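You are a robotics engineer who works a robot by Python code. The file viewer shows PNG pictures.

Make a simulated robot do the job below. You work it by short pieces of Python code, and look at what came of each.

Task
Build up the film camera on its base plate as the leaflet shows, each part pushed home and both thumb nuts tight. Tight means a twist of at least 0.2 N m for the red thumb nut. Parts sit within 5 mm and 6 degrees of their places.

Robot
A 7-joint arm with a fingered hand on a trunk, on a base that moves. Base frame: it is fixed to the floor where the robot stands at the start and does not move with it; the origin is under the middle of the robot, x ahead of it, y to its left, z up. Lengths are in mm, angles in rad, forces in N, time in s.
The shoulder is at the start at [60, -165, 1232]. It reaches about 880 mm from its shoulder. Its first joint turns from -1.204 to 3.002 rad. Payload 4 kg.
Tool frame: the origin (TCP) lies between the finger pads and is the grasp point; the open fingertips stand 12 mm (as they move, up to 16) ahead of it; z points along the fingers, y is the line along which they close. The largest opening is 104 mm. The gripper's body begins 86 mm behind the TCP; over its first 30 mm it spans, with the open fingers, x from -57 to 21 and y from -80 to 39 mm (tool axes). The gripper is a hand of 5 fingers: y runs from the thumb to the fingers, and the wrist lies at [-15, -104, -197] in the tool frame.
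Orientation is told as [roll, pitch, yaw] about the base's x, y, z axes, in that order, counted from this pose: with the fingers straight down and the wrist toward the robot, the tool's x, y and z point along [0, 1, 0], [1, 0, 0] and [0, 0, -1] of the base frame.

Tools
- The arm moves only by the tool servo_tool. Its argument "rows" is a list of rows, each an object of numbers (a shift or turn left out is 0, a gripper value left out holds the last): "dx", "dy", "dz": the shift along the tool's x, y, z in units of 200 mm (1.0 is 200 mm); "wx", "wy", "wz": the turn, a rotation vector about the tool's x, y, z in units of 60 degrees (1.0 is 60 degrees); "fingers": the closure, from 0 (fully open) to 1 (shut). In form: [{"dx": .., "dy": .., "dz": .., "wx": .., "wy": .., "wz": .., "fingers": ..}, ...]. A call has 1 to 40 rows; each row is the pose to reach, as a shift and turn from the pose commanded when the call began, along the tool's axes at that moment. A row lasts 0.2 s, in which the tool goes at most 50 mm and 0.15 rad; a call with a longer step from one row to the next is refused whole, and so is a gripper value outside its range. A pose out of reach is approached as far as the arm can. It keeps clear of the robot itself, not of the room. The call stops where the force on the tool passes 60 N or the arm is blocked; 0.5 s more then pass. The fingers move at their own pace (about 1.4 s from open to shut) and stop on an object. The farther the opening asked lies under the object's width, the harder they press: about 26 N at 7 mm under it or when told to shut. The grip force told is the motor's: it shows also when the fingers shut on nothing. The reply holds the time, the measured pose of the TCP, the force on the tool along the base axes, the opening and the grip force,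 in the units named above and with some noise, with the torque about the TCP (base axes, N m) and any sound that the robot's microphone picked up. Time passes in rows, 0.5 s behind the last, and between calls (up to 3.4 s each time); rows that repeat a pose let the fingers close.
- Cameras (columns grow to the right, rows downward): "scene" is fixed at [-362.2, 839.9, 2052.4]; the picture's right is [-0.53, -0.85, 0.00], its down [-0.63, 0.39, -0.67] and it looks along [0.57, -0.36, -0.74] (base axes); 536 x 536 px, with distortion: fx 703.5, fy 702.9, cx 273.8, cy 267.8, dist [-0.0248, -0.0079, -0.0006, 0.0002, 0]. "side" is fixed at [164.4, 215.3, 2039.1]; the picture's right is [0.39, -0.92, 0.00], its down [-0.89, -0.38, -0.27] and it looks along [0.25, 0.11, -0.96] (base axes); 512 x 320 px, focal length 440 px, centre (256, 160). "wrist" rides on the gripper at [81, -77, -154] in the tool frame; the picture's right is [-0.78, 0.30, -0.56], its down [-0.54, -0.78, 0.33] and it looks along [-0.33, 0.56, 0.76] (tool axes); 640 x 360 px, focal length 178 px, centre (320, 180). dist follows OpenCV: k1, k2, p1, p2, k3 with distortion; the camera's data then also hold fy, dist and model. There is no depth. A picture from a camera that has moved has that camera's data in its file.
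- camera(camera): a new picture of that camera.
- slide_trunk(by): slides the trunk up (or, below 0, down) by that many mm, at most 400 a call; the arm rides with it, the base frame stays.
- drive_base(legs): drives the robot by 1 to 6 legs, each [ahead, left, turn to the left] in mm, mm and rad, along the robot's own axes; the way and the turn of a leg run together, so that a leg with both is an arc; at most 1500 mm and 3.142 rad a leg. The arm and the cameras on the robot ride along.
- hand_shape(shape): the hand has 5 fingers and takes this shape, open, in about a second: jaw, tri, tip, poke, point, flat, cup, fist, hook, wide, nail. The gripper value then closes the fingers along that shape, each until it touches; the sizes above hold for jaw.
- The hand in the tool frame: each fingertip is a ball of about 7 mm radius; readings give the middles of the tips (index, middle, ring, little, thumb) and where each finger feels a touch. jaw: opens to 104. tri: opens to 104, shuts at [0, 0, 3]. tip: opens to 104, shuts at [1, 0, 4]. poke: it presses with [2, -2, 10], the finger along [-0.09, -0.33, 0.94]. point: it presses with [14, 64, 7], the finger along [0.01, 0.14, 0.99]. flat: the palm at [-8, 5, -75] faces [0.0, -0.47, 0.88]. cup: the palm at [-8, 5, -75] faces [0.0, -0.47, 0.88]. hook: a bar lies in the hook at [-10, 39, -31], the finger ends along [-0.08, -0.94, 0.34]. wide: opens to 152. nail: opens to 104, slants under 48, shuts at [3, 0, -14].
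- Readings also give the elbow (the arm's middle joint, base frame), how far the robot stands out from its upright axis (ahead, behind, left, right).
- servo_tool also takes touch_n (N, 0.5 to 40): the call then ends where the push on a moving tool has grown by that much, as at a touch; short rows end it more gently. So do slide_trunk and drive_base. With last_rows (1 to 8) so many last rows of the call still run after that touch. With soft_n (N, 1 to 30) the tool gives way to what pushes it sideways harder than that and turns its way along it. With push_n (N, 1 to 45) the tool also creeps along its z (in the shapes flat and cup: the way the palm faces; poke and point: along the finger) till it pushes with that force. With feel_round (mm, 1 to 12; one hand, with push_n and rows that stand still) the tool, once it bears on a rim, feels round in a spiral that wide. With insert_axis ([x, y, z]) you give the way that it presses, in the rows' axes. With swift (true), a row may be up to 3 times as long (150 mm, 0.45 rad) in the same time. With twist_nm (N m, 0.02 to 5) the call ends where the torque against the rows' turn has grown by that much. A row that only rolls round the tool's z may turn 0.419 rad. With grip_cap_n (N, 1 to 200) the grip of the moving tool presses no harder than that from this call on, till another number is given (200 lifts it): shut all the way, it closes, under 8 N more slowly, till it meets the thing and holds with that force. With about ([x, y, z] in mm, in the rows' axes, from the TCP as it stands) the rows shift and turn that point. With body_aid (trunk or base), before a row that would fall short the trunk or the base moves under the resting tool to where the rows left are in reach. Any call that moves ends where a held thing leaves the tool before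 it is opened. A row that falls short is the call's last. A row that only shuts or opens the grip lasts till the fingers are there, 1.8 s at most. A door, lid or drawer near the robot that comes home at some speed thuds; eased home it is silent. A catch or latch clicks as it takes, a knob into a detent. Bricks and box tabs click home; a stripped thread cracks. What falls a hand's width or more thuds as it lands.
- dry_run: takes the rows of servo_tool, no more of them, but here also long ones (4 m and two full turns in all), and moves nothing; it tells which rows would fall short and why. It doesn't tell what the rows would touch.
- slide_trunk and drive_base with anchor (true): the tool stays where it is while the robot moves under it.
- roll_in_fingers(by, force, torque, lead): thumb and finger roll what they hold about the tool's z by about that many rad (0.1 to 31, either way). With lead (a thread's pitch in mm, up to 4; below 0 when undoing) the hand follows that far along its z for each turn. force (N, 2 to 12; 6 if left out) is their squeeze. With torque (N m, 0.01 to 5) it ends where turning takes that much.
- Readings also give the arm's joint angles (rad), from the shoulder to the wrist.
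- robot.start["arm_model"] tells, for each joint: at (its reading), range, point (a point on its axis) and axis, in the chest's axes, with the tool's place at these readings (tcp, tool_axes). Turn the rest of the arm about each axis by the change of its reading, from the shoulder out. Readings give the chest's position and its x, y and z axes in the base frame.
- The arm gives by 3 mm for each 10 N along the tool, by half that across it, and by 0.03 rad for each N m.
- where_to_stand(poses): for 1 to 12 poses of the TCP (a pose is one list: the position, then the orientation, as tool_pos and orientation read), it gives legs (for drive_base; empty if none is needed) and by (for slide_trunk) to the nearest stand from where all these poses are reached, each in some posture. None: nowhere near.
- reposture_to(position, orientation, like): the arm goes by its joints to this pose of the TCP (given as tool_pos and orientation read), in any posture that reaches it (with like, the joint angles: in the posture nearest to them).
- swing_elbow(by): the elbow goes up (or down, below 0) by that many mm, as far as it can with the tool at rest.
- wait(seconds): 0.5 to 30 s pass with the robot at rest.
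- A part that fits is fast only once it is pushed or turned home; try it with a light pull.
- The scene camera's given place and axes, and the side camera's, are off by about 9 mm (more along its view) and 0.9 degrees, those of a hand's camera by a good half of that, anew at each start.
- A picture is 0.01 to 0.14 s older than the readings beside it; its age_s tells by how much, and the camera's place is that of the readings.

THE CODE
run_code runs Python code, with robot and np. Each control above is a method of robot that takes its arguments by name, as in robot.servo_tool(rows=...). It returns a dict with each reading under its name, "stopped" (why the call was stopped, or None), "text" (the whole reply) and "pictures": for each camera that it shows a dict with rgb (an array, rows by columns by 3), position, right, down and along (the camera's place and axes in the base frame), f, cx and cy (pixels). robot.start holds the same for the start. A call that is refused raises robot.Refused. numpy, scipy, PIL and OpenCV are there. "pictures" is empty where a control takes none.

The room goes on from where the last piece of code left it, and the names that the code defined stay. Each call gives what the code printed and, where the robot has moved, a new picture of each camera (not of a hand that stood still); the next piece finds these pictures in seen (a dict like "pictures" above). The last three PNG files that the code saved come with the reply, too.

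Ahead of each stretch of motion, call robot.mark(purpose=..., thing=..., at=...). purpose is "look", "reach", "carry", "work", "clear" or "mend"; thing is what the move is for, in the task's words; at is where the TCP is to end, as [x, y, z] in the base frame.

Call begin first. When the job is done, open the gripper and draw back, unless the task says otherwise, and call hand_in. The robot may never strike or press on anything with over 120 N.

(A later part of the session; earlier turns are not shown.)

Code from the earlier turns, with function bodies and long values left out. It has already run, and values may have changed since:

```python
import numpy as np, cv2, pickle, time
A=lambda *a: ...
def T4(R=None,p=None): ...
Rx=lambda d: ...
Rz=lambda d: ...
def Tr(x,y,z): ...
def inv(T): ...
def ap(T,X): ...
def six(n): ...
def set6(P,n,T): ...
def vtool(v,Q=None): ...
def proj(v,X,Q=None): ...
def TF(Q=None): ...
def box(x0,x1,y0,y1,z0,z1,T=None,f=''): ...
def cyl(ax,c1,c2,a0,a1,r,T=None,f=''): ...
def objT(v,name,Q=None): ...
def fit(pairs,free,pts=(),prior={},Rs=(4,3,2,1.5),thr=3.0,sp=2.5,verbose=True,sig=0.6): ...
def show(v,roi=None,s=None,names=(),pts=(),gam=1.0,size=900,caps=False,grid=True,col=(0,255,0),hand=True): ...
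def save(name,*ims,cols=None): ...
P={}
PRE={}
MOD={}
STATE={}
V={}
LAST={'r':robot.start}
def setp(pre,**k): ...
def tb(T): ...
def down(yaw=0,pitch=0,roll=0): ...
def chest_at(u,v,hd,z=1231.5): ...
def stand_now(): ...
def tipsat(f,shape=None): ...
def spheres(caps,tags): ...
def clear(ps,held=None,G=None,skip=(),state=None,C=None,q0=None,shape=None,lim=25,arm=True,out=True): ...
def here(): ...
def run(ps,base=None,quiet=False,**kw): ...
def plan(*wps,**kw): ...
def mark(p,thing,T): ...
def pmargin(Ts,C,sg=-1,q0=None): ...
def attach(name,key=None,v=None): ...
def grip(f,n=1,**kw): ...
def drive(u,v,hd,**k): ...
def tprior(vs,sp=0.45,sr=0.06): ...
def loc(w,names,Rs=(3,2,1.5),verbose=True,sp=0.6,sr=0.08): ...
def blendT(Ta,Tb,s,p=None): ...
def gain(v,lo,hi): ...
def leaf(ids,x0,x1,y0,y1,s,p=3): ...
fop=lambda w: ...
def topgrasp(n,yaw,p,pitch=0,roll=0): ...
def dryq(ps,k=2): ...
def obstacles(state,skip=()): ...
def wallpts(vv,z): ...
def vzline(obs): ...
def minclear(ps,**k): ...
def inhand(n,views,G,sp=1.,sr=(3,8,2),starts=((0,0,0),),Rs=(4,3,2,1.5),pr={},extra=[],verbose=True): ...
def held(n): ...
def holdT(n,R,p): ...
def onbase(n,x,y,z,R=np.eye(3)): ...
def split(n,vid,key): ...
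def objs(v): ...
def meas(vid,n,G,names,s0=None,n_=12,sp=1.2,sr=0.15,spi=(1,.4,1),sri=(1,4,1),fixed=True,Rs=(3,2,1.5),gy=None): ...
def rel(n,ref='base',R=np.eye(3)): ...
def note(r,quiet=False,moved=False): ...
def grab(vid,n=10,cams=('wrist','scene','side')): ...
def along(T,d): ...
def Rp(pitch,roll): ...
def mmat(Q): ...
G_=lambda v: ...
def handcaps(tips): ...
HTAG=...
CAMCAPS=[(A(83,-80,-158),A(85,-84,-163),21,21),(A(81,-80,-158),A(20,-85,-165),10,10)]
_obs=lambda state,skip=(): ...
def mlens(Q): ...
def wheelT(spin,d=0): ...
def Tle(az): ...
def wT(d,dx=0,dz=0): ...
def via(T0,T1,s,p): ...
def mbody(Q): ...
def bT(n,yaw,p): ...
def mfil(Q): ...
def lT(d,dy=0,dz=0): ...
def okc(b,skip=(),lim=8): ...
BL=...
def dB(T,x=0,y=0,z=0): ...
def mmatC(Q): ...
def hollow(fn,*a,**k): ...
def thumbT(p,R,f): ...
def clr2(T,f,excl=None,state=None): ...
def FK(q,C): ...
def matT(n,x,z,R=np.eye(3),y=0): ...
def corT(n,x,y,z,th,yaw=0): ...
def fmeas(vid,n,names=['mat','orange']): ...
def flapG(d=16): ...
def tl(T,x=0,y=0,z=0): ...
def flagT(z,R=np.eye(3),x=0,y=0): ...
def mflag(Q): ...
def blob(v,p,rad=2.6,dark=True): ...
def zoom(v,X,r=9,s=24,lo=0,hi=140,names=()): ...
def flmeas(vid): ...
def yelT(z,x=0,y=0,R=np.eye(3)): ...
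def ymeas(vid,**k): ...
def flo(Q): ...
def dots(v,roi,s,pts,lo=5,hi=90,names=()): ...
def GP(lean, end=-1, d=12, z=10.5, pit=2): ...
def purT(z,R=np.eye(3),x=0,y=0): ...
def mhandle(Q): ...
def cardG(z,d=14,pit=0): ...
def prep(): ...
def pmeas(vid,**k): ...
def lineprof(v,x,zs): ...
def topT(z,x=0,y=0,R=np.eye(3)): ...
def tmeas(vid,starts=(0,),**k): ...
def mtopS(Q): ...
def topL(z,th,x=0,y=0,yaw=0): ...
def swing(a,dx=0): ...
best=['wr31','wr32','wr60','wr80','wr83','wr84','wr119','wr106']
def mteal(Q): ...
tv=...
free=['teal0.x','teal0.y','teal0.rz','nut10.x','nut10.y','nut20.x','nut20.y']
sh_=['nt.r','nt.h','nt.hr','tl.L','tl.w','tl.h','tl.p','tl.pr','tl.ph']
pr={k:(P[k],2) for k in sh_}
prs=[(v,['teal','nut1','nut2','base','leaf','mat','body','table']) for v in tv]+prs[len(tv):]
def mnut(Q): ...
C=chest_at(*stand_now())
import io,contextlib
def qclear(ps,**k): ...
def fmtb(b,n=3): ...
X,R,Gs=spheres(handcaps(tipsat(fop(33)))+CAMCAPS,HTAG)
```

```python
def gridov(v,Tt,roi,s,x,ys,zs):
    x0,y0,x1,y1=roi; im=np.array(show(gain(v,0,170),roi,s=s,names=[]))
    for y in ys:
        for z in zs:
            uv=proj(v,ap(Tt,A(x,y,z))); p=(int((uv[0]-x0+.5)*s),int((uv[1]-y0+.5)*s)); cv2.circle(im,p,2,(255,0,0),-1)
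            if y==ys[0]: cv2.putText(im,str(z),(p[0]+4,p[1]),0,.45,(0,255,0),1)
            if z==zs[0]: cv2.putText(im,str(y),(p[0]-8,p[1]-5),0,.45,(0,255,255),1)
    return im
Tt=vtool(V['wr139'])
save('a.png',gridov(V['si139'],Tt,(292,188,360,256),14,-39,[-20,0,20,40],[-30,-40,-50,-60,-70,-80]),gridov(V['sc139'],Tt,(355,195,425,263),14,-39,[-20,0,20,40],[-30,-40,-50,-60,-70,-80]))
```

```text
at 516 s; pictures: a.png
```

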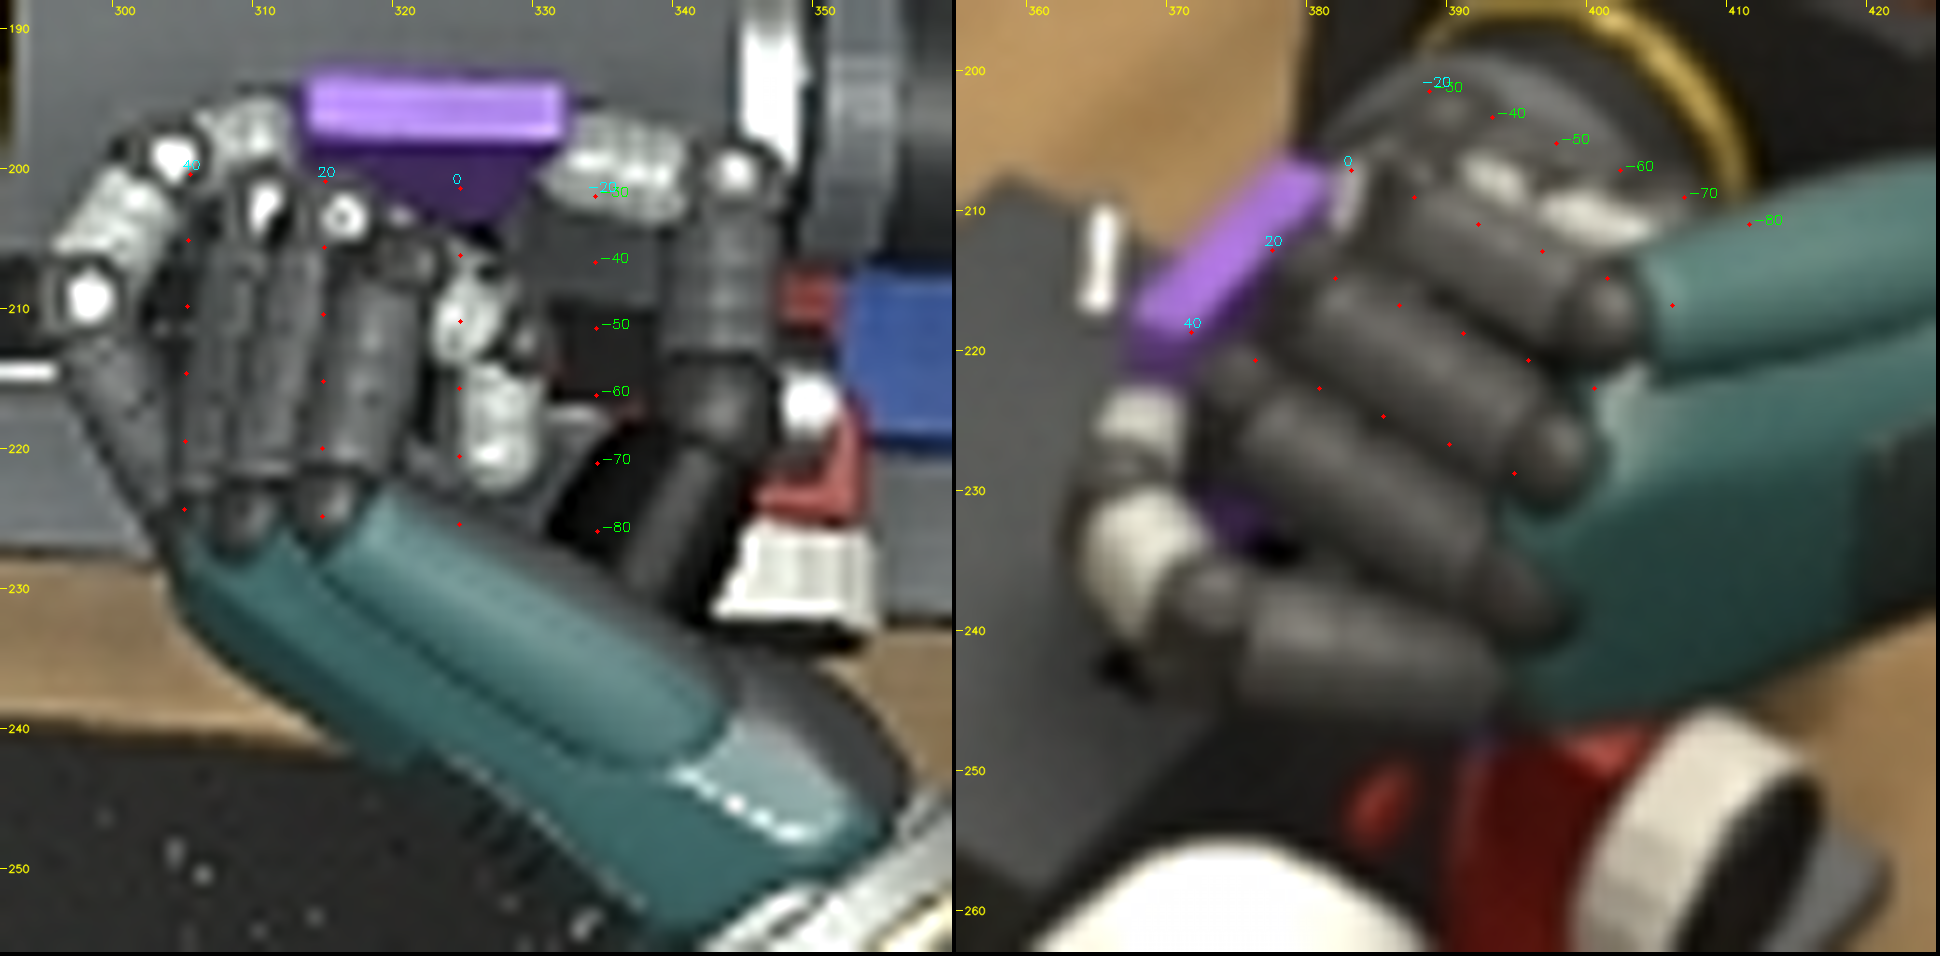

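```python
Bd=objT(STATE,'body')
HF=Bd@Tr(-0.1,17.9,115.8)
def hgrip(kind,xo=31,lean=20,pit=0):
    # tool pose in the handle frame. handle +y is up on the bench
    if kind=='A': R=np.array([[1,0,0],[0,0,1],[0,-1,0]],float).T   # x,y,z of tool in handle axes: y along +z
    else: R=np.array([[-1,0,0],[0,0,-1],[0,-1,0]],float).T
    R=Rz(-lean)@R@Rx(pit)
    return T4(R,(xo,3,66.2))
Hh=objT(STATE,'handle'); print(np.round(tb(Hh),2))
poses={'n2':topgrasp('nut2',0,(0,0,11.5)),'n1':topgrasp('nut1',122,(0,0,11.5),0,-3),'sR':Bd@T4(down(0),(-45,17.9,128)),'sF':Bd@T4(down(0),(45,17.9,128))}
for kind in 'AB':
    G=hgrip(kind); poses['hp'+kind]=Hh@G; poses['hq'+kind]=HF@T4(Rz(180),(0,0,0))@G
    print(kind,np.round(tb(poses['hp'+kind])[:3].T,2).tolist(),np.round(tb(poses['hq'+kind])[:3].T,2).tolist())
poses['tlp']=topgrasp('teal',0,(0,0,44)); poses['tlq']=HF@T4(down(0),(-56,0,76+44)); poses['mnp']=topgrasp('mon',180,(0,0,64)); poses['mnq']=HF@T4(down(0),(56,0,76+64))
poses['a1']=topgrasp('ant1',0,(0,0,45)); poses['aq']=HF@T4(down(0),(-74,0,76+53+45))
print(' '*16,'  '.join('%5s'%k for k in poses))
for st in [(-350,-430),(-300,-430),(-250,-430),(-200,-430),(-150,-430),(-100,-430),(-50,-430),(0,-430),(-150,-500),(-50,-500)]:
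    C=chest_at(*st,92,1285); print('%16s'%str(st),'  '.join('%5.2f'%pmargin([T],C,-1) for T in poses.values()))
```

```text
[[  -0.05    0.     -1.   -435.03]
 [  -1.     -0.      0.05  239.5 ]
 [   0.      1.      0.     12.6 ]
 [   0.      0.      0.      1.  ]]
A [[-0.05, -0.94, -0.34], [-1.0, 0.05, 0.0], [0.02, 0.34, -0.94], [-502.7, 211.85, 15.6]] [[-0.94, 0.34, 0.0], [0.0, 0.0, 1.0], [0.34, 0.94, 0.0], [-30.35, 11.53, 251.0]]
B [[0.05, 0.94, 0.34], [1.0, -0.05, -0.0], [0.02, 0.34, -0.94], [-502.7, 211.85, 15.6]] [[0.94, -0.34, 0.0], [0.0, 0.0, -1.0], [0.34, 0.94, 0.0], [-30.35, 11.53, 251.0]]
                    n2     n1     sR     sF    hpA    hqA    hpB    hqB    tlp    tlq    mnp    mnq     a1     aq
    (-350, -430)  0.78  -0.60   0.26   0.44   0.48   0.36  -0.29  -0.07  -0.84   0.27   0.13   0.51   0.80   0.30
    (-300, -430)  0.82  -0.35   0.18   0.33   0.32   0.32  -0.55  -0.11  -0.59   0.20   0.07   0.40   0.69   0.25
    (-250, -430)  0.78  -0.13   0.13   0.24   0.13   0.31  -0.83  -0.11  -0.36   0.16   0.02   0.30   0.55   0.22
    (-200, -430)  0.72   0.08   0.11   0.17  -0.08   0.32  -1.13  -0.07  -0.16   0.15  -0.04   0.23   0.40   0.21
    (-150, -430)  0.58   0.26   0.12   0.13  -0.32   0.36  -1.44   0.00   0.03   0.16  -0.03   0.19   0.24   0.24
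    (-100, -430)  0.45   0.42   0.16   0.11  -0.58   0.41  -1.75   0.10   0.19   0.21  -0.00   0.17   0.06   0.29
     (-50, -430)  0.35   0.54   0.23   0.13  -0.85   0.36  -2.08   0.21   0.32   0.28   0.00   0.18  -0.24   0.37
       (0, -430)  0.26   0.63   0.32   0.17  -1.14   0.35  -2.42   0.30   0.42   0.37  -0.01   0.21  -0.38   0.47
    (-150, -500)  0.73  -0.24   0.36   0.36  -0.77   0.51  -1.80   0.20  -0.48   0.40   0.13   0.42   0.10   0.46
     (-50, -500)  0.51   0.01   0.46   0.37  -1.26   0.56  -2.42   0.39  -0.22   0.50   0.16   0.41  -0.37   0.58
at 516 s; pictures: none, as the robot has not moved
```

```python
T0=here(); U=dB(T0,0,0,5.5); mark('clear','top plate',dB(T0,0,0,80))
r=run([(dB(T0,0,0,3.5),None),(U,None),(U,fop(22)),(U,fop(27))],grip_cap_n=200)
U=here(); u0,v0,h0,z0=stand_now(); C0=chest_at(u0,v0,h0,z0); C1=chest_at(-85,-448,92,z0)
Gn=topgrasp('nut2',0,(0,0,11.5)); Tend=C0@inv(C1)@dB(Gn,0,0,272); print(np.round(tb(Tend)[:3,3]))
Tend[:3,3]=ap(TF(),A(-60,-20,285))
ps=plan((dB(U,0,0,35),fop(30),18),(Tend,fop(36)))
b=clear(ps[1:]); s_=dryq(ps); print(s_)
if s_=='OK' and okc(b,lim=2.5):
    r=run(ps)
    w,sc,si=grab('153',10); loc(w,BL+['top','pur','yel','mat'])
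    save('a.png',show(gain(sc,0,200),'top',size=600,names=['top']),show(gain(w,0,200),'top',size=600,names=['top']))
    mark('reach','red thumb nut',Gn); drive(-85,-448,92)
```

```text
t 517.8 stop:None | tcp [  0.6  11.5 202.5] F [-0.7 -0.1  0. ] M [-0.03 -0.01  0.01] open 25.3 grip 0.1 {'mean force': [0.13, 0.13, 0.03]}
[-150.  -51.  284.]
clear(5): top 4(idx@0), pur 18(thumb@0) | ik err 0.001, margins [0.75 0.69 0.55 0.55 1.43 0.7  2.87], qend [ 2.21  1.88 -1.86  1.96  1.43 -1.31  0.13]
OK
t 519.6 stop:None | tcp [-60.8 -18.6 283.9] F [ 0.  -0.2 -0.5] M [-0.01 -0.01 -0.03] open 33.5 grip 0.2 
loc [ 0.22  0.46 -0.43  0.01  0.05 -0.11]
t 523.4 stop:None | tcp [371.1 -35.  284.8] F [ 1.  -0.2  0. ] M [ 0.02 -0.04  0.02] open 33.5 grip 0.0 
stand [ -86.8 -449.6   92.  1281.7]
at 523 s; pictures: scene, wrist, side, a.png
```

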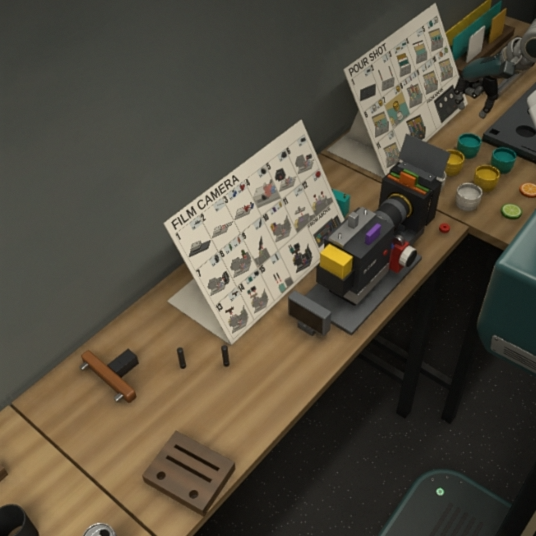

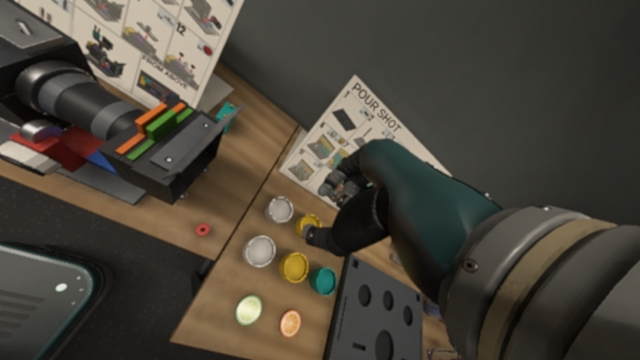

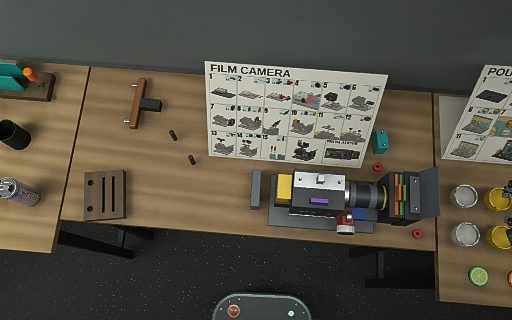

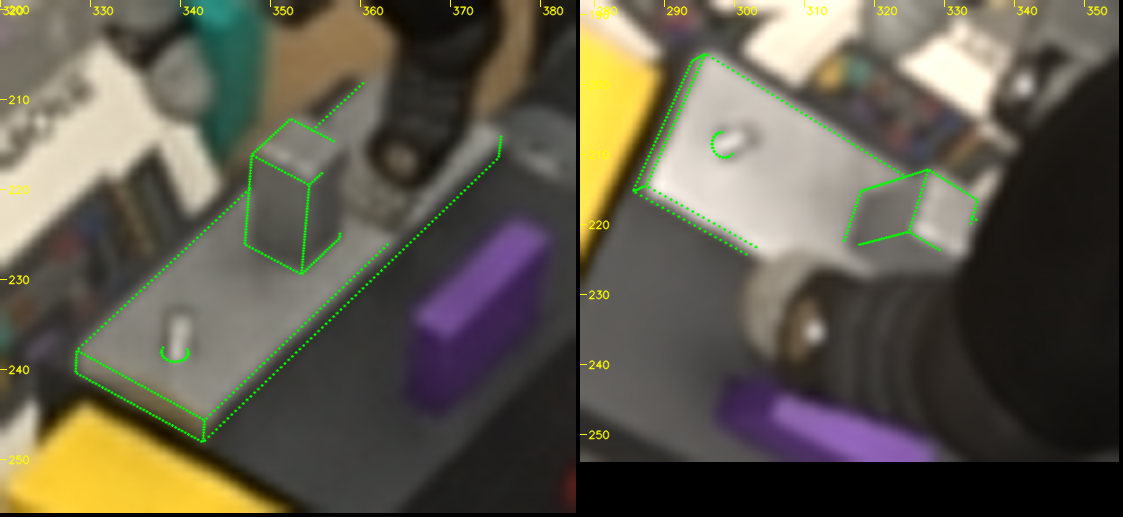

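```python
BL=BL+['top','pur','yel']
w,sc,si=grab('154',10); loc(w,BL+['mat','flag','orange','nut2'],sp=2.5,sr=.25)
Gn=topgrasp('nut2',0,(0,0,12),1); T0=here(); Tpre=dB(Gn,0,0,20)
ps=plan((via(T0,Gn,0.7,(310,-65,150)),fop(36)),(Tpre,fop(36),25))
b=clear(ps); s_=dryq(ps); print(s_)
if s_=='OK' and okc(b,lim=6):
    r=run(ps)
    w,sc,si=grab('155',12); loc(w,BL+['mat','nut2','table'],sp=1.5,sr=.15)
    fit([(w,['nut2'])],['nut20.x','nut20.y'],Rs=(2,1.5),sp=1,verbose=False); print(P['nut20.x'],P['nut20.y'])
    print(np.round(ap(inv(objT(STATE,'nut2'))@here(),np.array(r['fingertips'])),1)[[0,4]])
    save('a.png',show(w,(270,170,350,260),s=8,names=['nut2']))
```

```text
loc [-1.35  0.69 -0.31  0.12  0.11 -0.06]
clear(11): nut2 13(idx@10), table 21(idx@10) | ik err 0.001, margins [0.8  0.56 0.3  0.33 1.44 0.73 1.97], qend [ 1.57  1.73 -2.25  2.1   0.51 -0.51  1.03]
OK
t 526.0 stop:None | tcp [285.2 -64.4  32.2] F [ 0.3  1.5 -0.4] M [ 0.04 -0.01  0.03] open 33.5 grip 0.1 
loc [-0.21 -0.74 -0.15  0.21  0.13 -0.17]
285.03753105272216 -65.6148607728648
[[ -0.1  24.3  28.9]
 [ -0.9 -24.9  29.4]]
at 526 s; pictures: scene, wrist, side, a.png
```

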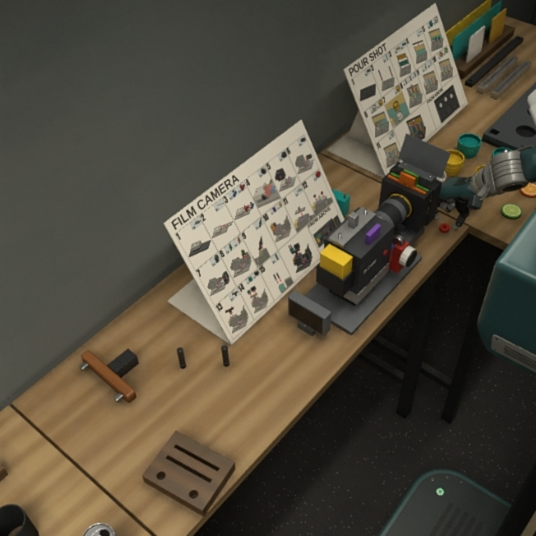

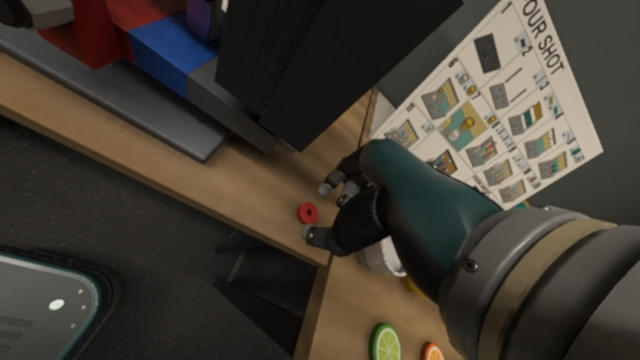

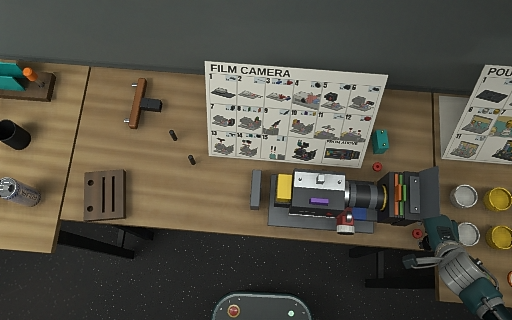

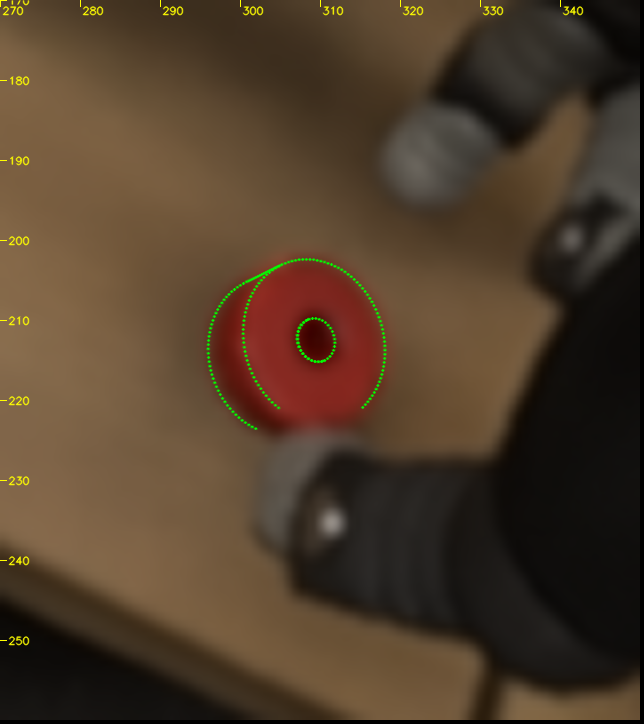

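```python
Gn=topgrasp('nut2',0,(0.3,0.2,12.0),1); T0=here()
r=run([(blendT(T0,Gn,s),fop(o)) for s,o in ((0.2,34),(0.42,34),(0.64,34),(0.84,34),(1,34))],touch_n=3)
w,sc,si=grab('156',8); loc(w,BL+['mat','nut2','table'],sp=1,sr=.1); print(np.round(ap(inv(objT(STATE,'nut2'))@here(),np.array(r['fingertips'])),1)[[0,4]])
r=grip(1,4,grip_cap_n=7); print(r['fingertips'])
attach('nut2'); print(np.round(held('nut2'),2))
w,sc,si=meas('157','nut2',held('nut2').copy(),BL+['mat','table'],spi=(1,1,.3),sri=(1,1,.01),fixed=False)
save('a.png',show(w,(285,180,350,245),s=9,names=['nut2']))
```

```text
t 527.3 stop:None | tcp [285.3 -65.3  11.1] F [ 0.6  0.1 -0.1] M [-0.02 -0.02  0.02] open 33.2 grip 0.0 
loc [ 0.05 -0.86 -1.13  0.05 -0.09 -0.09]
[[ -0.   24.4   8.8]
 [ -0.2 -24.4   8.7]]
t 530.0 stop:None | tcp [285.  -64.8  11.8] F [ 0.2 -0.1 -0.3] M [0. 0. 0.] open 20.0 grip 7.3 {'mean force': [0.1, 0.12, 0.08], 'touch': [[-0.3, 11.3, 4.0], None, None, None, [0.4, -12.6, 3.6]]}
[[-0.2, 15.6, 4.2], [-7.7, -3.5, -59.6], [-25.2, -4.9, -66.3], [-36.9, -5.8, -70.8], [0.2, -17.7, 2.4]]
[[-1.   -0.   -0.    0.01]
 [-0.    1.    0.02 -1.08]
 [ 0.    0.02 -1.   11.81]
 [ 0.    0.    0.    1.  ]]
loc [-0.1  -0.65 -1.49  0.02 -0.16 -0.03] inhand [-0.33  0.92 -0.06 -0.29 -0.59 -0.  ]
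at 530 s; pictures: scene, wrist, side, a.png
```

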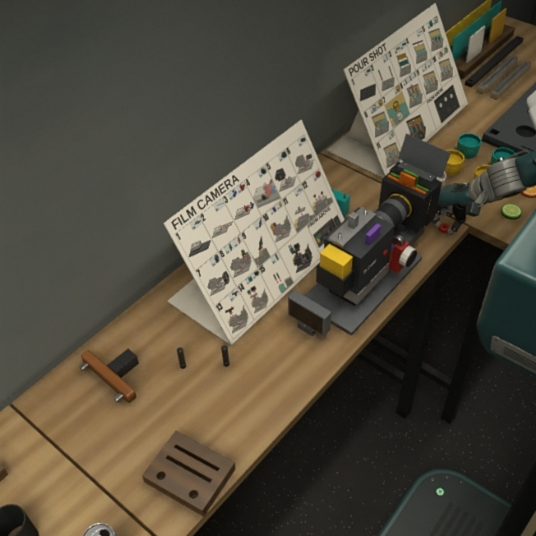

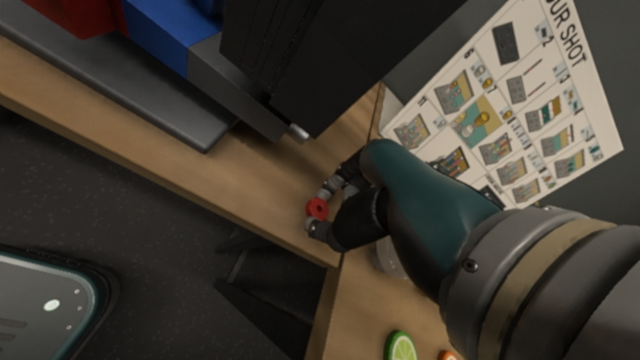

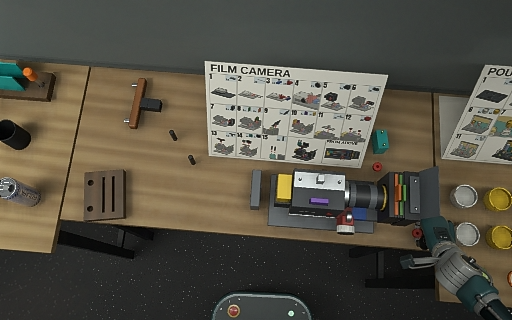

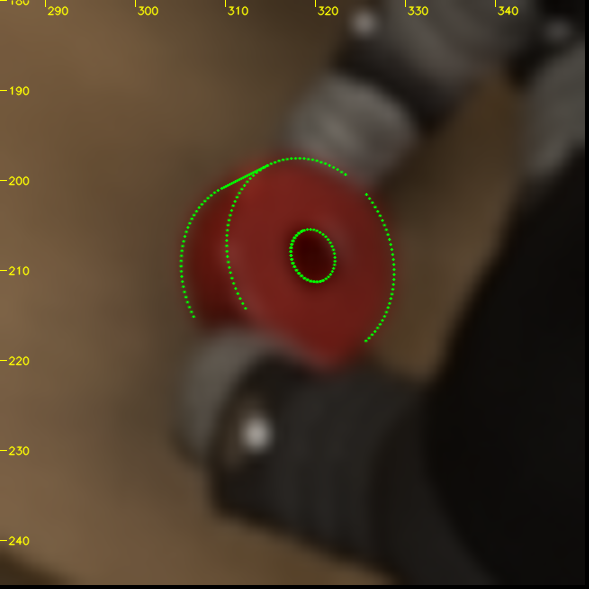

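```python
def nutT(n,xs,z,yaw=0,x=0,y=0):
    "nut's underside z above the top plate, over stud xs; the hand's yaw given"
    G=held(n); Rn=down(yaw)@G[:3,:3]; a=np.degrees(np.arctan2(Rn[1,0],Rn[0,0]))
    return objT(STATE,'body')@T4(Rz(a),(xs+x,17.9+y,115.8+z))@inv(G)
XR,XF=-45.1,44.9
T0=here(); Ta=nutT('nut2',XR,12.4+10)
for vv in (20,50):
    ps=plan((dB(T0,0,0,15),None,12),(dB(T0,8,-5,150),None),(via(T0,Ta,.3,(280,-40,285)),None),(via(T0,Ta,.7,(170,vv,288)),None),(via(T0,Ta,1,(0,vv+5,262)),None),(Ta,None,15))
    b=clear(ps[1:],held='nut2'); s_=dryq(ps); print(s_)
    if s_=='OK' and okc(b,lim=5): break
def nmeas(vid,n,xs,**k):
    kk=dict(spi=(.6,.6,.5),sri=(2,3,.01),n_=14,Rs=(2,1.5,1.2)); kk.update(k)
    w,sc,si=meas(vid,n,held(n).copy(),BL+['mat','orange','flag'],**kk)
    D=inv(objT(STATE,'body'))@here()@held(n); print('nut-stud',D[:3,3]-A(xs,17.9,115.8),'axis',np.degrees(D[:2,2]))
    save('a.png',show(w,(280,175,355,250),s=8,names=[n,'body','top']),show(gain(sc,0,200),n,size=600,names=[n,'body','top']),show(si,n,size=600,names=[n,'body','top']))
    return w,sc,si
if s_=='OK' and okc(b,lim=5):
    mark('carry','red thumb nut',nutT('nut2',XR,10)); r=run(ps+[ps[-1]]); w,sc,si=nmeas('158','nut2',XR,sp=2.5,sr=.25,Rs=(3,2,1.5,1.2))
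```

```text
clear(20): body* 12(HELD@19), body 14(idx@19), flag 17(idx@7), top* 17(HELD@17), flag* 17(HELD@6), top 22(thumb@16) | ik err 0.001, margins [1.25 0.64 0.31 0.21 1.52 0.47 1.43], qend [ 1.59  0.77 -1.6   2.28  0.91 -1.54  1.57]
OK
t 534.6 stop:None | tcp [-43.   14.2 218.4] F [ 0.8 -0.2  0.4] M [-0.01  0.01 -0.04] open 20.1 grip 6.7 {'touch': [[-0.7, 11.3, 4.9], None, None, None, [1.1, -12.5, 3.8]]}
loc [ 0.4   0.91 -0.31  0.07  0.09 -0.19] inhand [ 0.01  0.06  0.09 -0.71 -3.43 -0.  ]
nut-stud [ 1.91  1.01 21.88] axis [-3.15 -0.93]
at 535 s; pictures: scene, wrist, side, a.png
```

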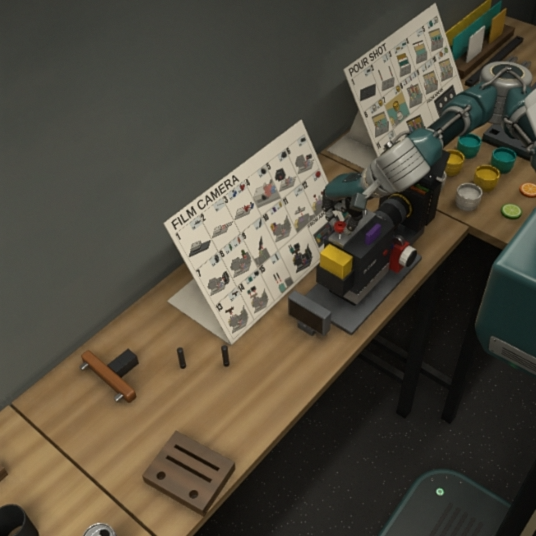

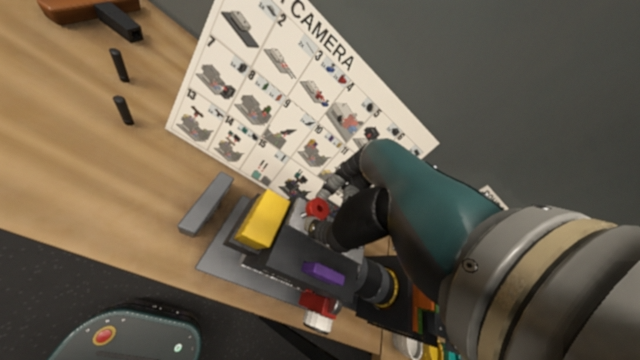

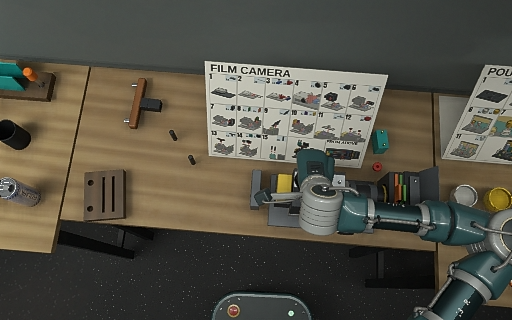

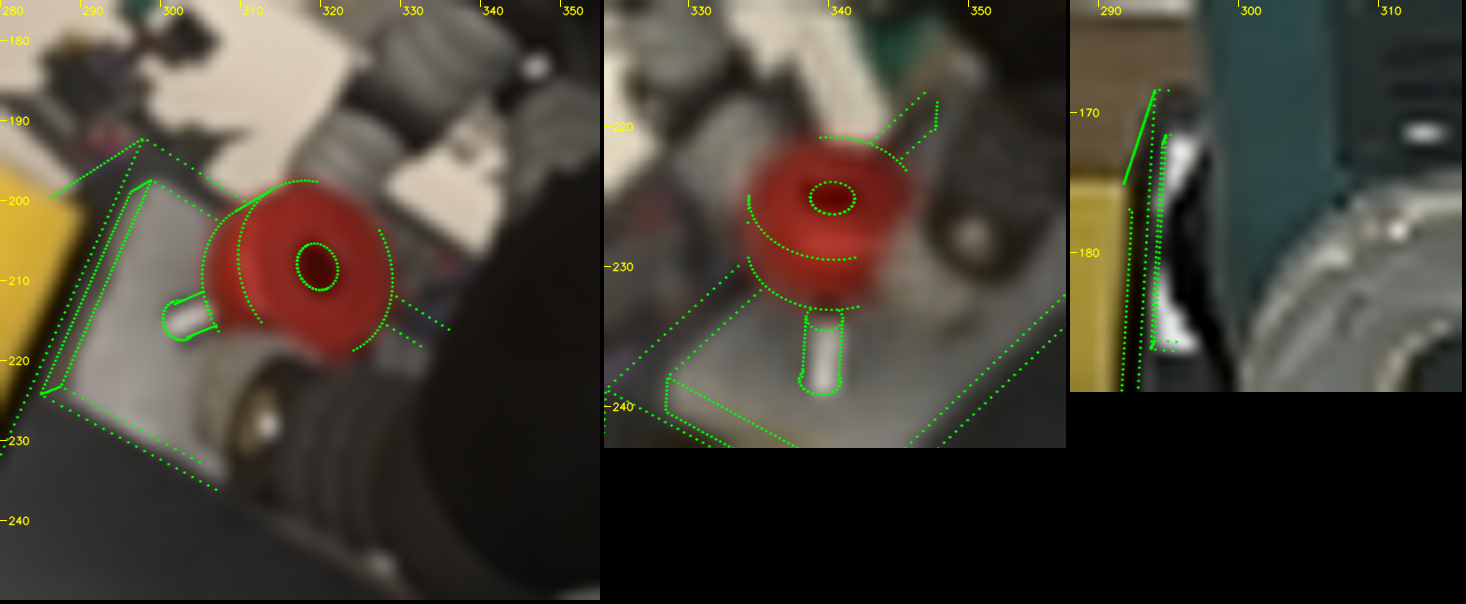

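```python
key=STATE['nut2']; set6(P,key,np.eye(4)); G=held('nut2'); print(np.round(G,2))
PRE[key]=T4(inv(T4(down(0,0.5),(0,0,0)))[:3,:3],G[:3,3]); set6(P,key,np.eye(4))
pr={k:(0,s) for k,s in zip(six(key),(1,1,.5,.3,.3,.01))}; fit([(w,['nut2']),(sc,['nut2'])],list(pr),prior=pr,Rs=(2,1.5,1.2),sp=1,verbose=False); print(np.round(held('nut2'),2))
D=inv(objT(STATE,'body'))@here()@held('nut2'); print('nut-stud',D[:3,3]-A(XR,17.9,115.8))
T0=here(); Ta=nutT('nut2',XR,15)
r=run([(blendT(T0,Ta,s),None) for s in (0.35,0.75,0.95,1)],touch_n=2)
w,sc,si=nmeas('159','nut2',XR,sri=(.3,.3,.01))
```

```text
[[-1.   -0.01  0.01 -0.44]
 [-0.    1.    0.01 -0.11]
 [-0.01  0.01 -1.   11.75]
 [ 0.    0.    0.    1.  ]]
[[-1.   -0.    0.   -0.74]
 [-0.    1.    0.01  0.34]
 [-0.    0.01 -1.   11.88]
 [ 0.    0.    0.    1.  ]]
nut-stud [ 1.51  1.25 21.8 ]
t 535.6 stop:None | tcp [-45.5  14.8 210.9] F [ 0.9 -0.9 -0.5] M [ 0.01 -0.    0.01] open 19.5 grip 7.2 {'touch': [[0.3, 11.8, 4.3], None, None, None, [0.8, -13.5, 2.1]]}
loc [ 0.44  0.24 -0.27  0.04  0.09 -0.29] inhand [-0.3  -0.55  0.03 -0.01 -0.03  0.  ]
nut-stud [-0.14 -0.55 14.12] axis [-0.23  0.03]
at 536 s; pictures: scene, wrist, side, a.png
```

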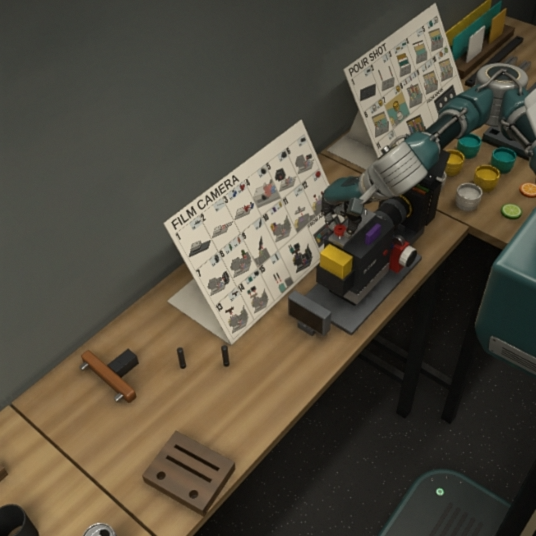

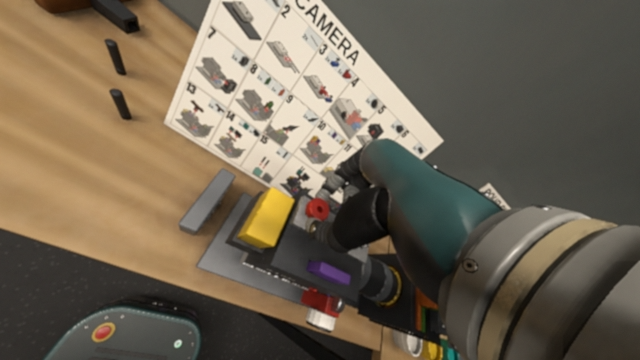

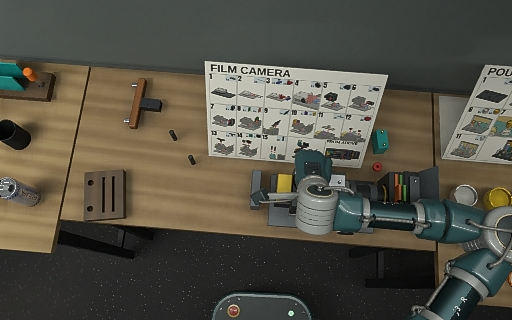

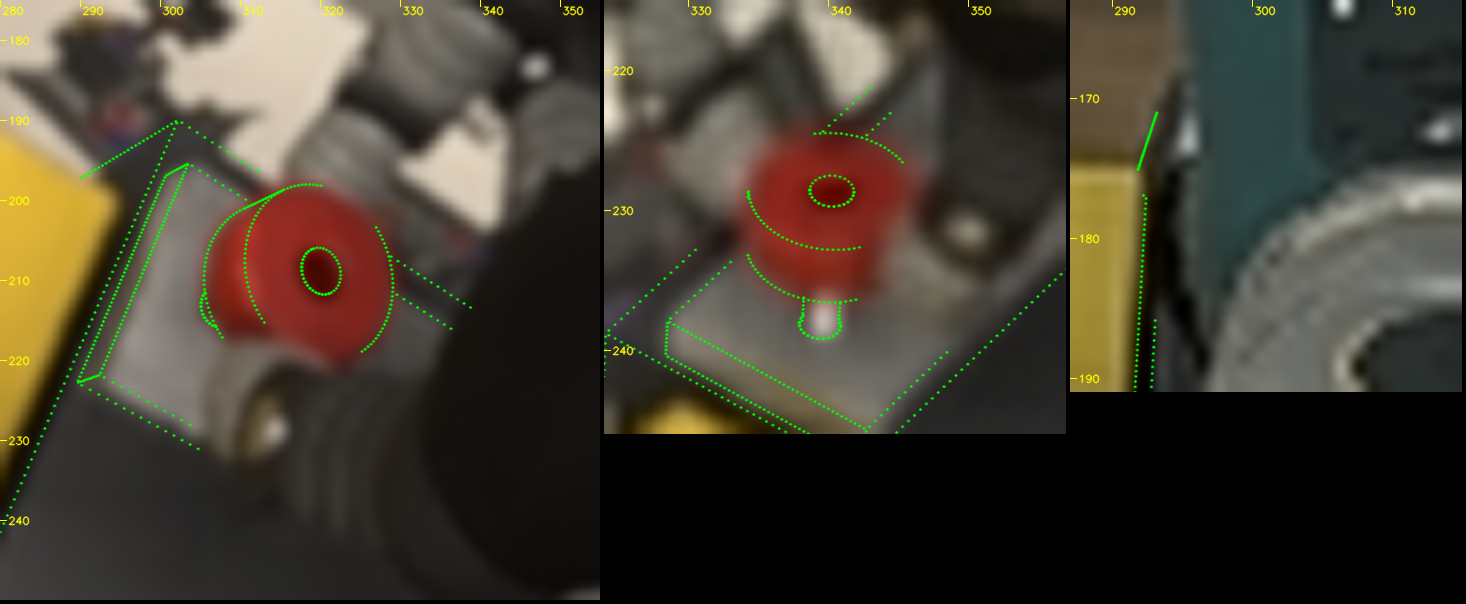

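```python
ps=[(nutT('nut2',XR,z),None) for z in (13.5,12.4,11.2,10,8.8,7.6,6.4,5.2,4,2.8,1.6)]
r=run(ps,touch_n=2)
w,sc,si=nmeas('160','nut2',XR,sri=(1,1,.01))
```

```text
t 537.2 stop:stopped in row 5: the force on the tool changed by as much as was asked; the commanded pose now lies on the row's line, as far along as the tool got | tcp [-46.1  14.  208.2] F [ 1.4  0.1 -0.1] M [ 0.    0.01 -0.01] open 19.4 grip 7.0 {'touch': [[-1.2, 11.5, 4.3], None, None, None, [1.3, -13.1, 2.8]], 'stopped in row 5': "the force on the tool changed by as much as was asked; the commanded pose now lies on the row's line, as far along as the tool got"}
loc [-0.15  0.98 -0.05  0.05  0.1  -0.18] inhand [ 0.09  0.18  0.01 -0.1  -0.36 -0.  ]
nut-stud [-0.1   0.23 11.3 ] axis [-0.63 -0.06]
at 537 s; pictures: scene, wrist, side, a.png
```

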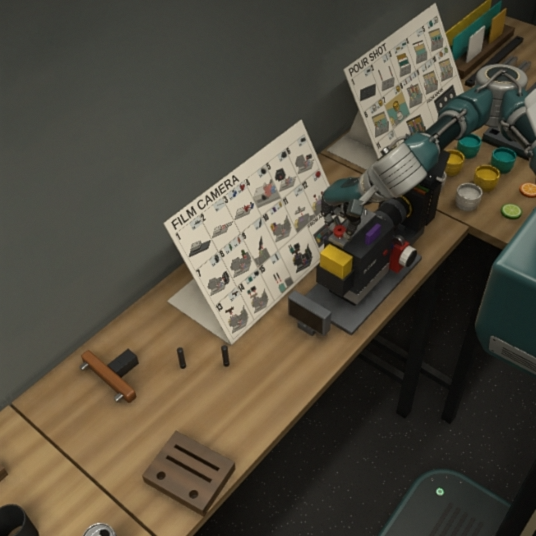

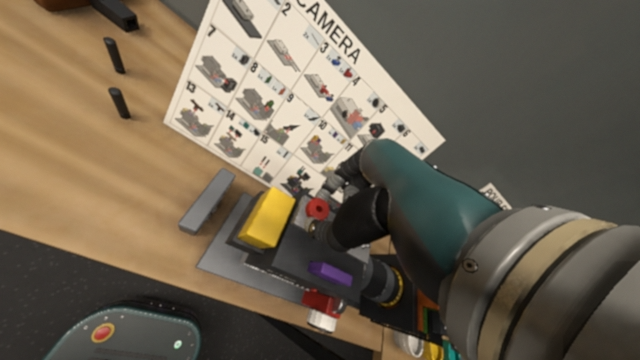

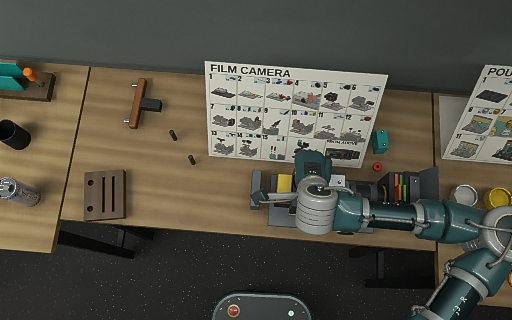

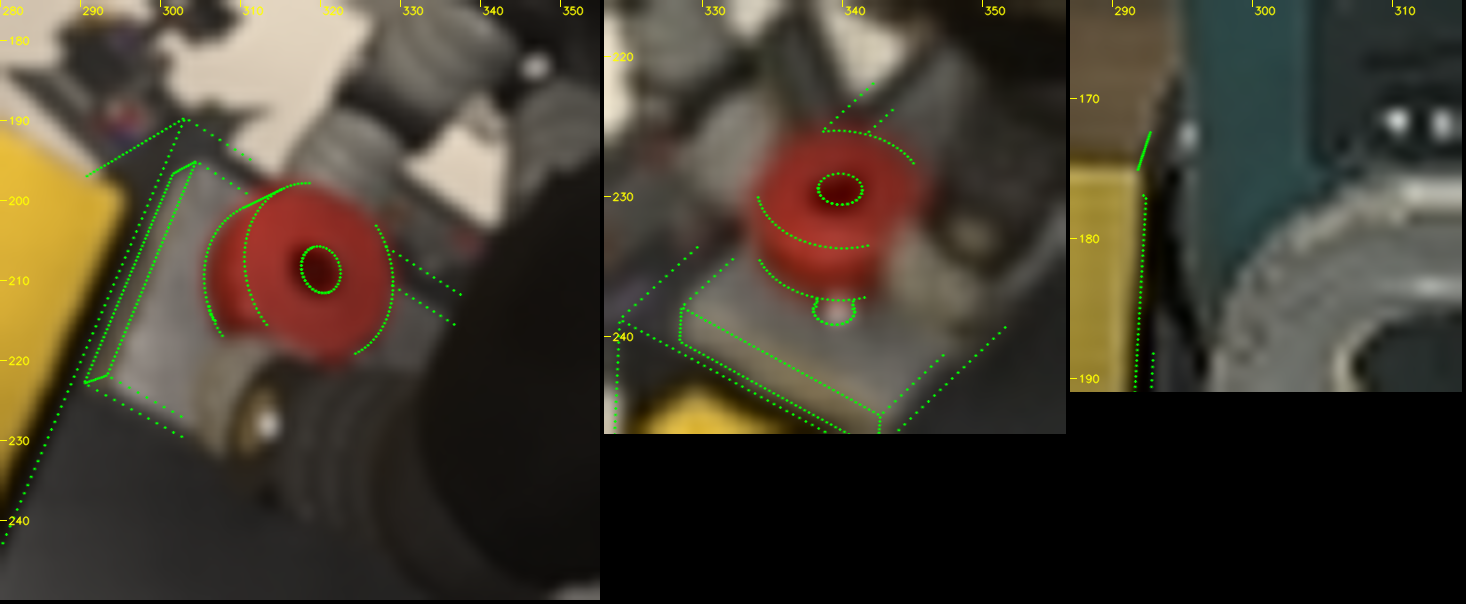

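```python
import inspect
print(LAST['r']['text'])
w,sc,si=grab('161',8)
save('a.png',show(w,s=2))
save('b.png',show(sc,s=2),show(si,s=2))
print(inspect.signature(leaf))
```

```text
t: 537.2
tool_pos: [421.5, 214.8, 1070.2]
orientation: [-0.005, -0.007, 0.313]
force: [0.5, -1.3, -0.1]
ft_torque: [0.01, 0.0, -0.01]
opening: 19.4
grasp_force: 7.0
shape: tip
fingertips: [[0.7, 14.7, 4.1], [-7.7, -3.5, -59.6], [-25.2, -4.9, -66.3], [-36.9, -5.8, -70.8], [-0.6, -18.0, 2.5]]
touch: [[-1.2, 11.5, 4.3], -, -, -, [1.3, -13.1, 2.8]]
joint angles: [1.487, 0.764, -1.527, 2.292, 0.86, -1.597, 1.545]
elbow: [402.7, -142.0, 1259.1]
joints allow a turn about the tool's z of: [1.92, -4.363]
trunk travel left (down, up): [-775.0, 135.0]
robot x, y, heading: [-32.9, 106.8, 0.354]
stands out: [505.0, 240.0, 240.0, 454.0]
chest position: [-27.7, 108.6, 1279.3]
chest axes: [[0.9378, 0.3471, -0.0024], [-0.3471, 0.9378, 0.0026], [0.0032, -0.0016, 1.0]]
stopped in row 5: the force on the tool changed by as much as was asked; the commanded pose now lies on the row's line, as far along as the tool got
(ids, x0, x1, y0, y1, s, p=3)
at 537 s; pictures: a.png
```

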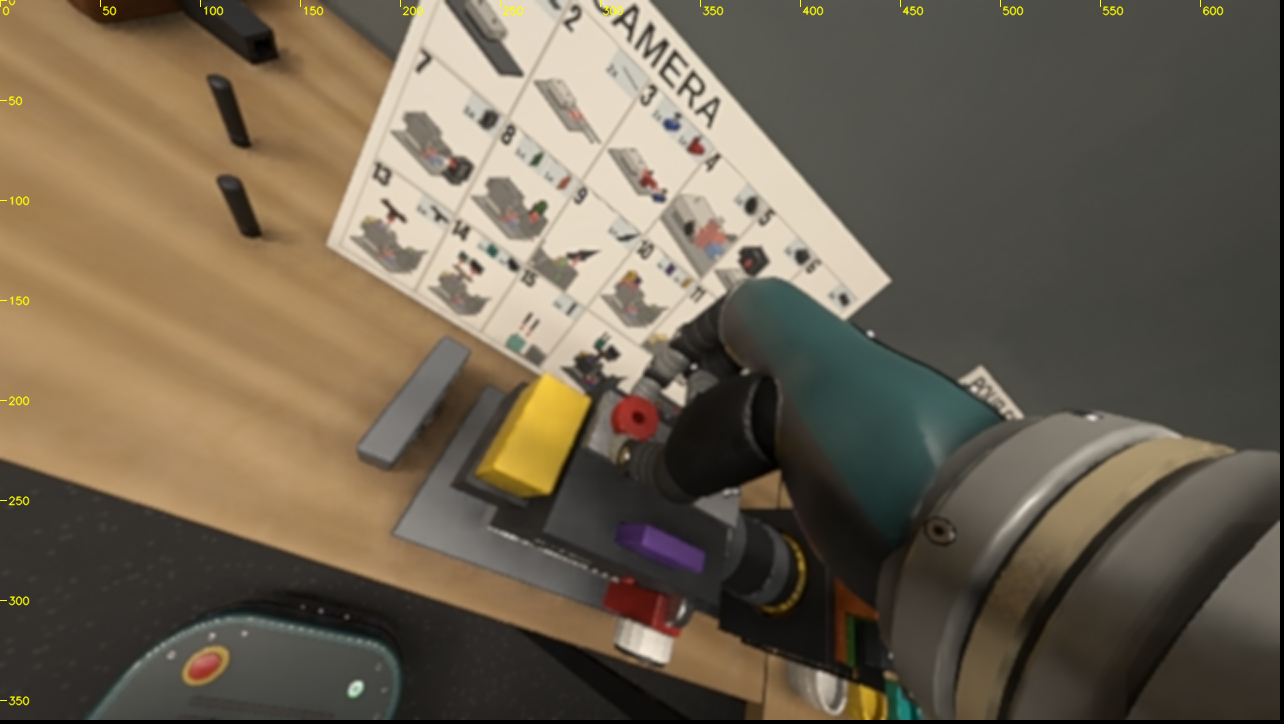

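```python
print(sorted(V.keys())[-40:] if isinstance(V,dict) else len(V))
import os
print(sorted(os.listdir('.'))[:80])
save('b.png',show(sc,s=2))
save('c.png',show(si,s=3))
```

```text
['wr63', 'wr64', 'wr65', 'wr66', 'wr67', 'wr68', 'wr69', 'wr7', 'wr70', 'wr71', 'wr72', 'wr73', 'wr74', 'wr75', 'wr76', 'wr77', 'wr78', 'wr79', 'wr8', 'wr80', 'wr81', 'wr82', 'wr83', 'wr84', 'wr85', 'wr86', 'wr87', 'wr88', 'wr89', 'wr9', 'wr90', 'wr91', 'wr92', 'wr93', 'wr94', 'wr95', 'wr96', 'wr97', 'wr98', 'wr99']
['.link', '.mark', '.new', '.shown', 'a.png', 'b.png', 'c.png', 'l.png', 'lib.py', 'lib2.py', 'lib3.py', 'lib4.py', 'lib5.py', 'lib6.py', 'lib7.py', 'lib8.py', 'now.json', 'pics', 'printed.txt', 'state.pkl']
at 537 s; pictures: b.png, c.png
```

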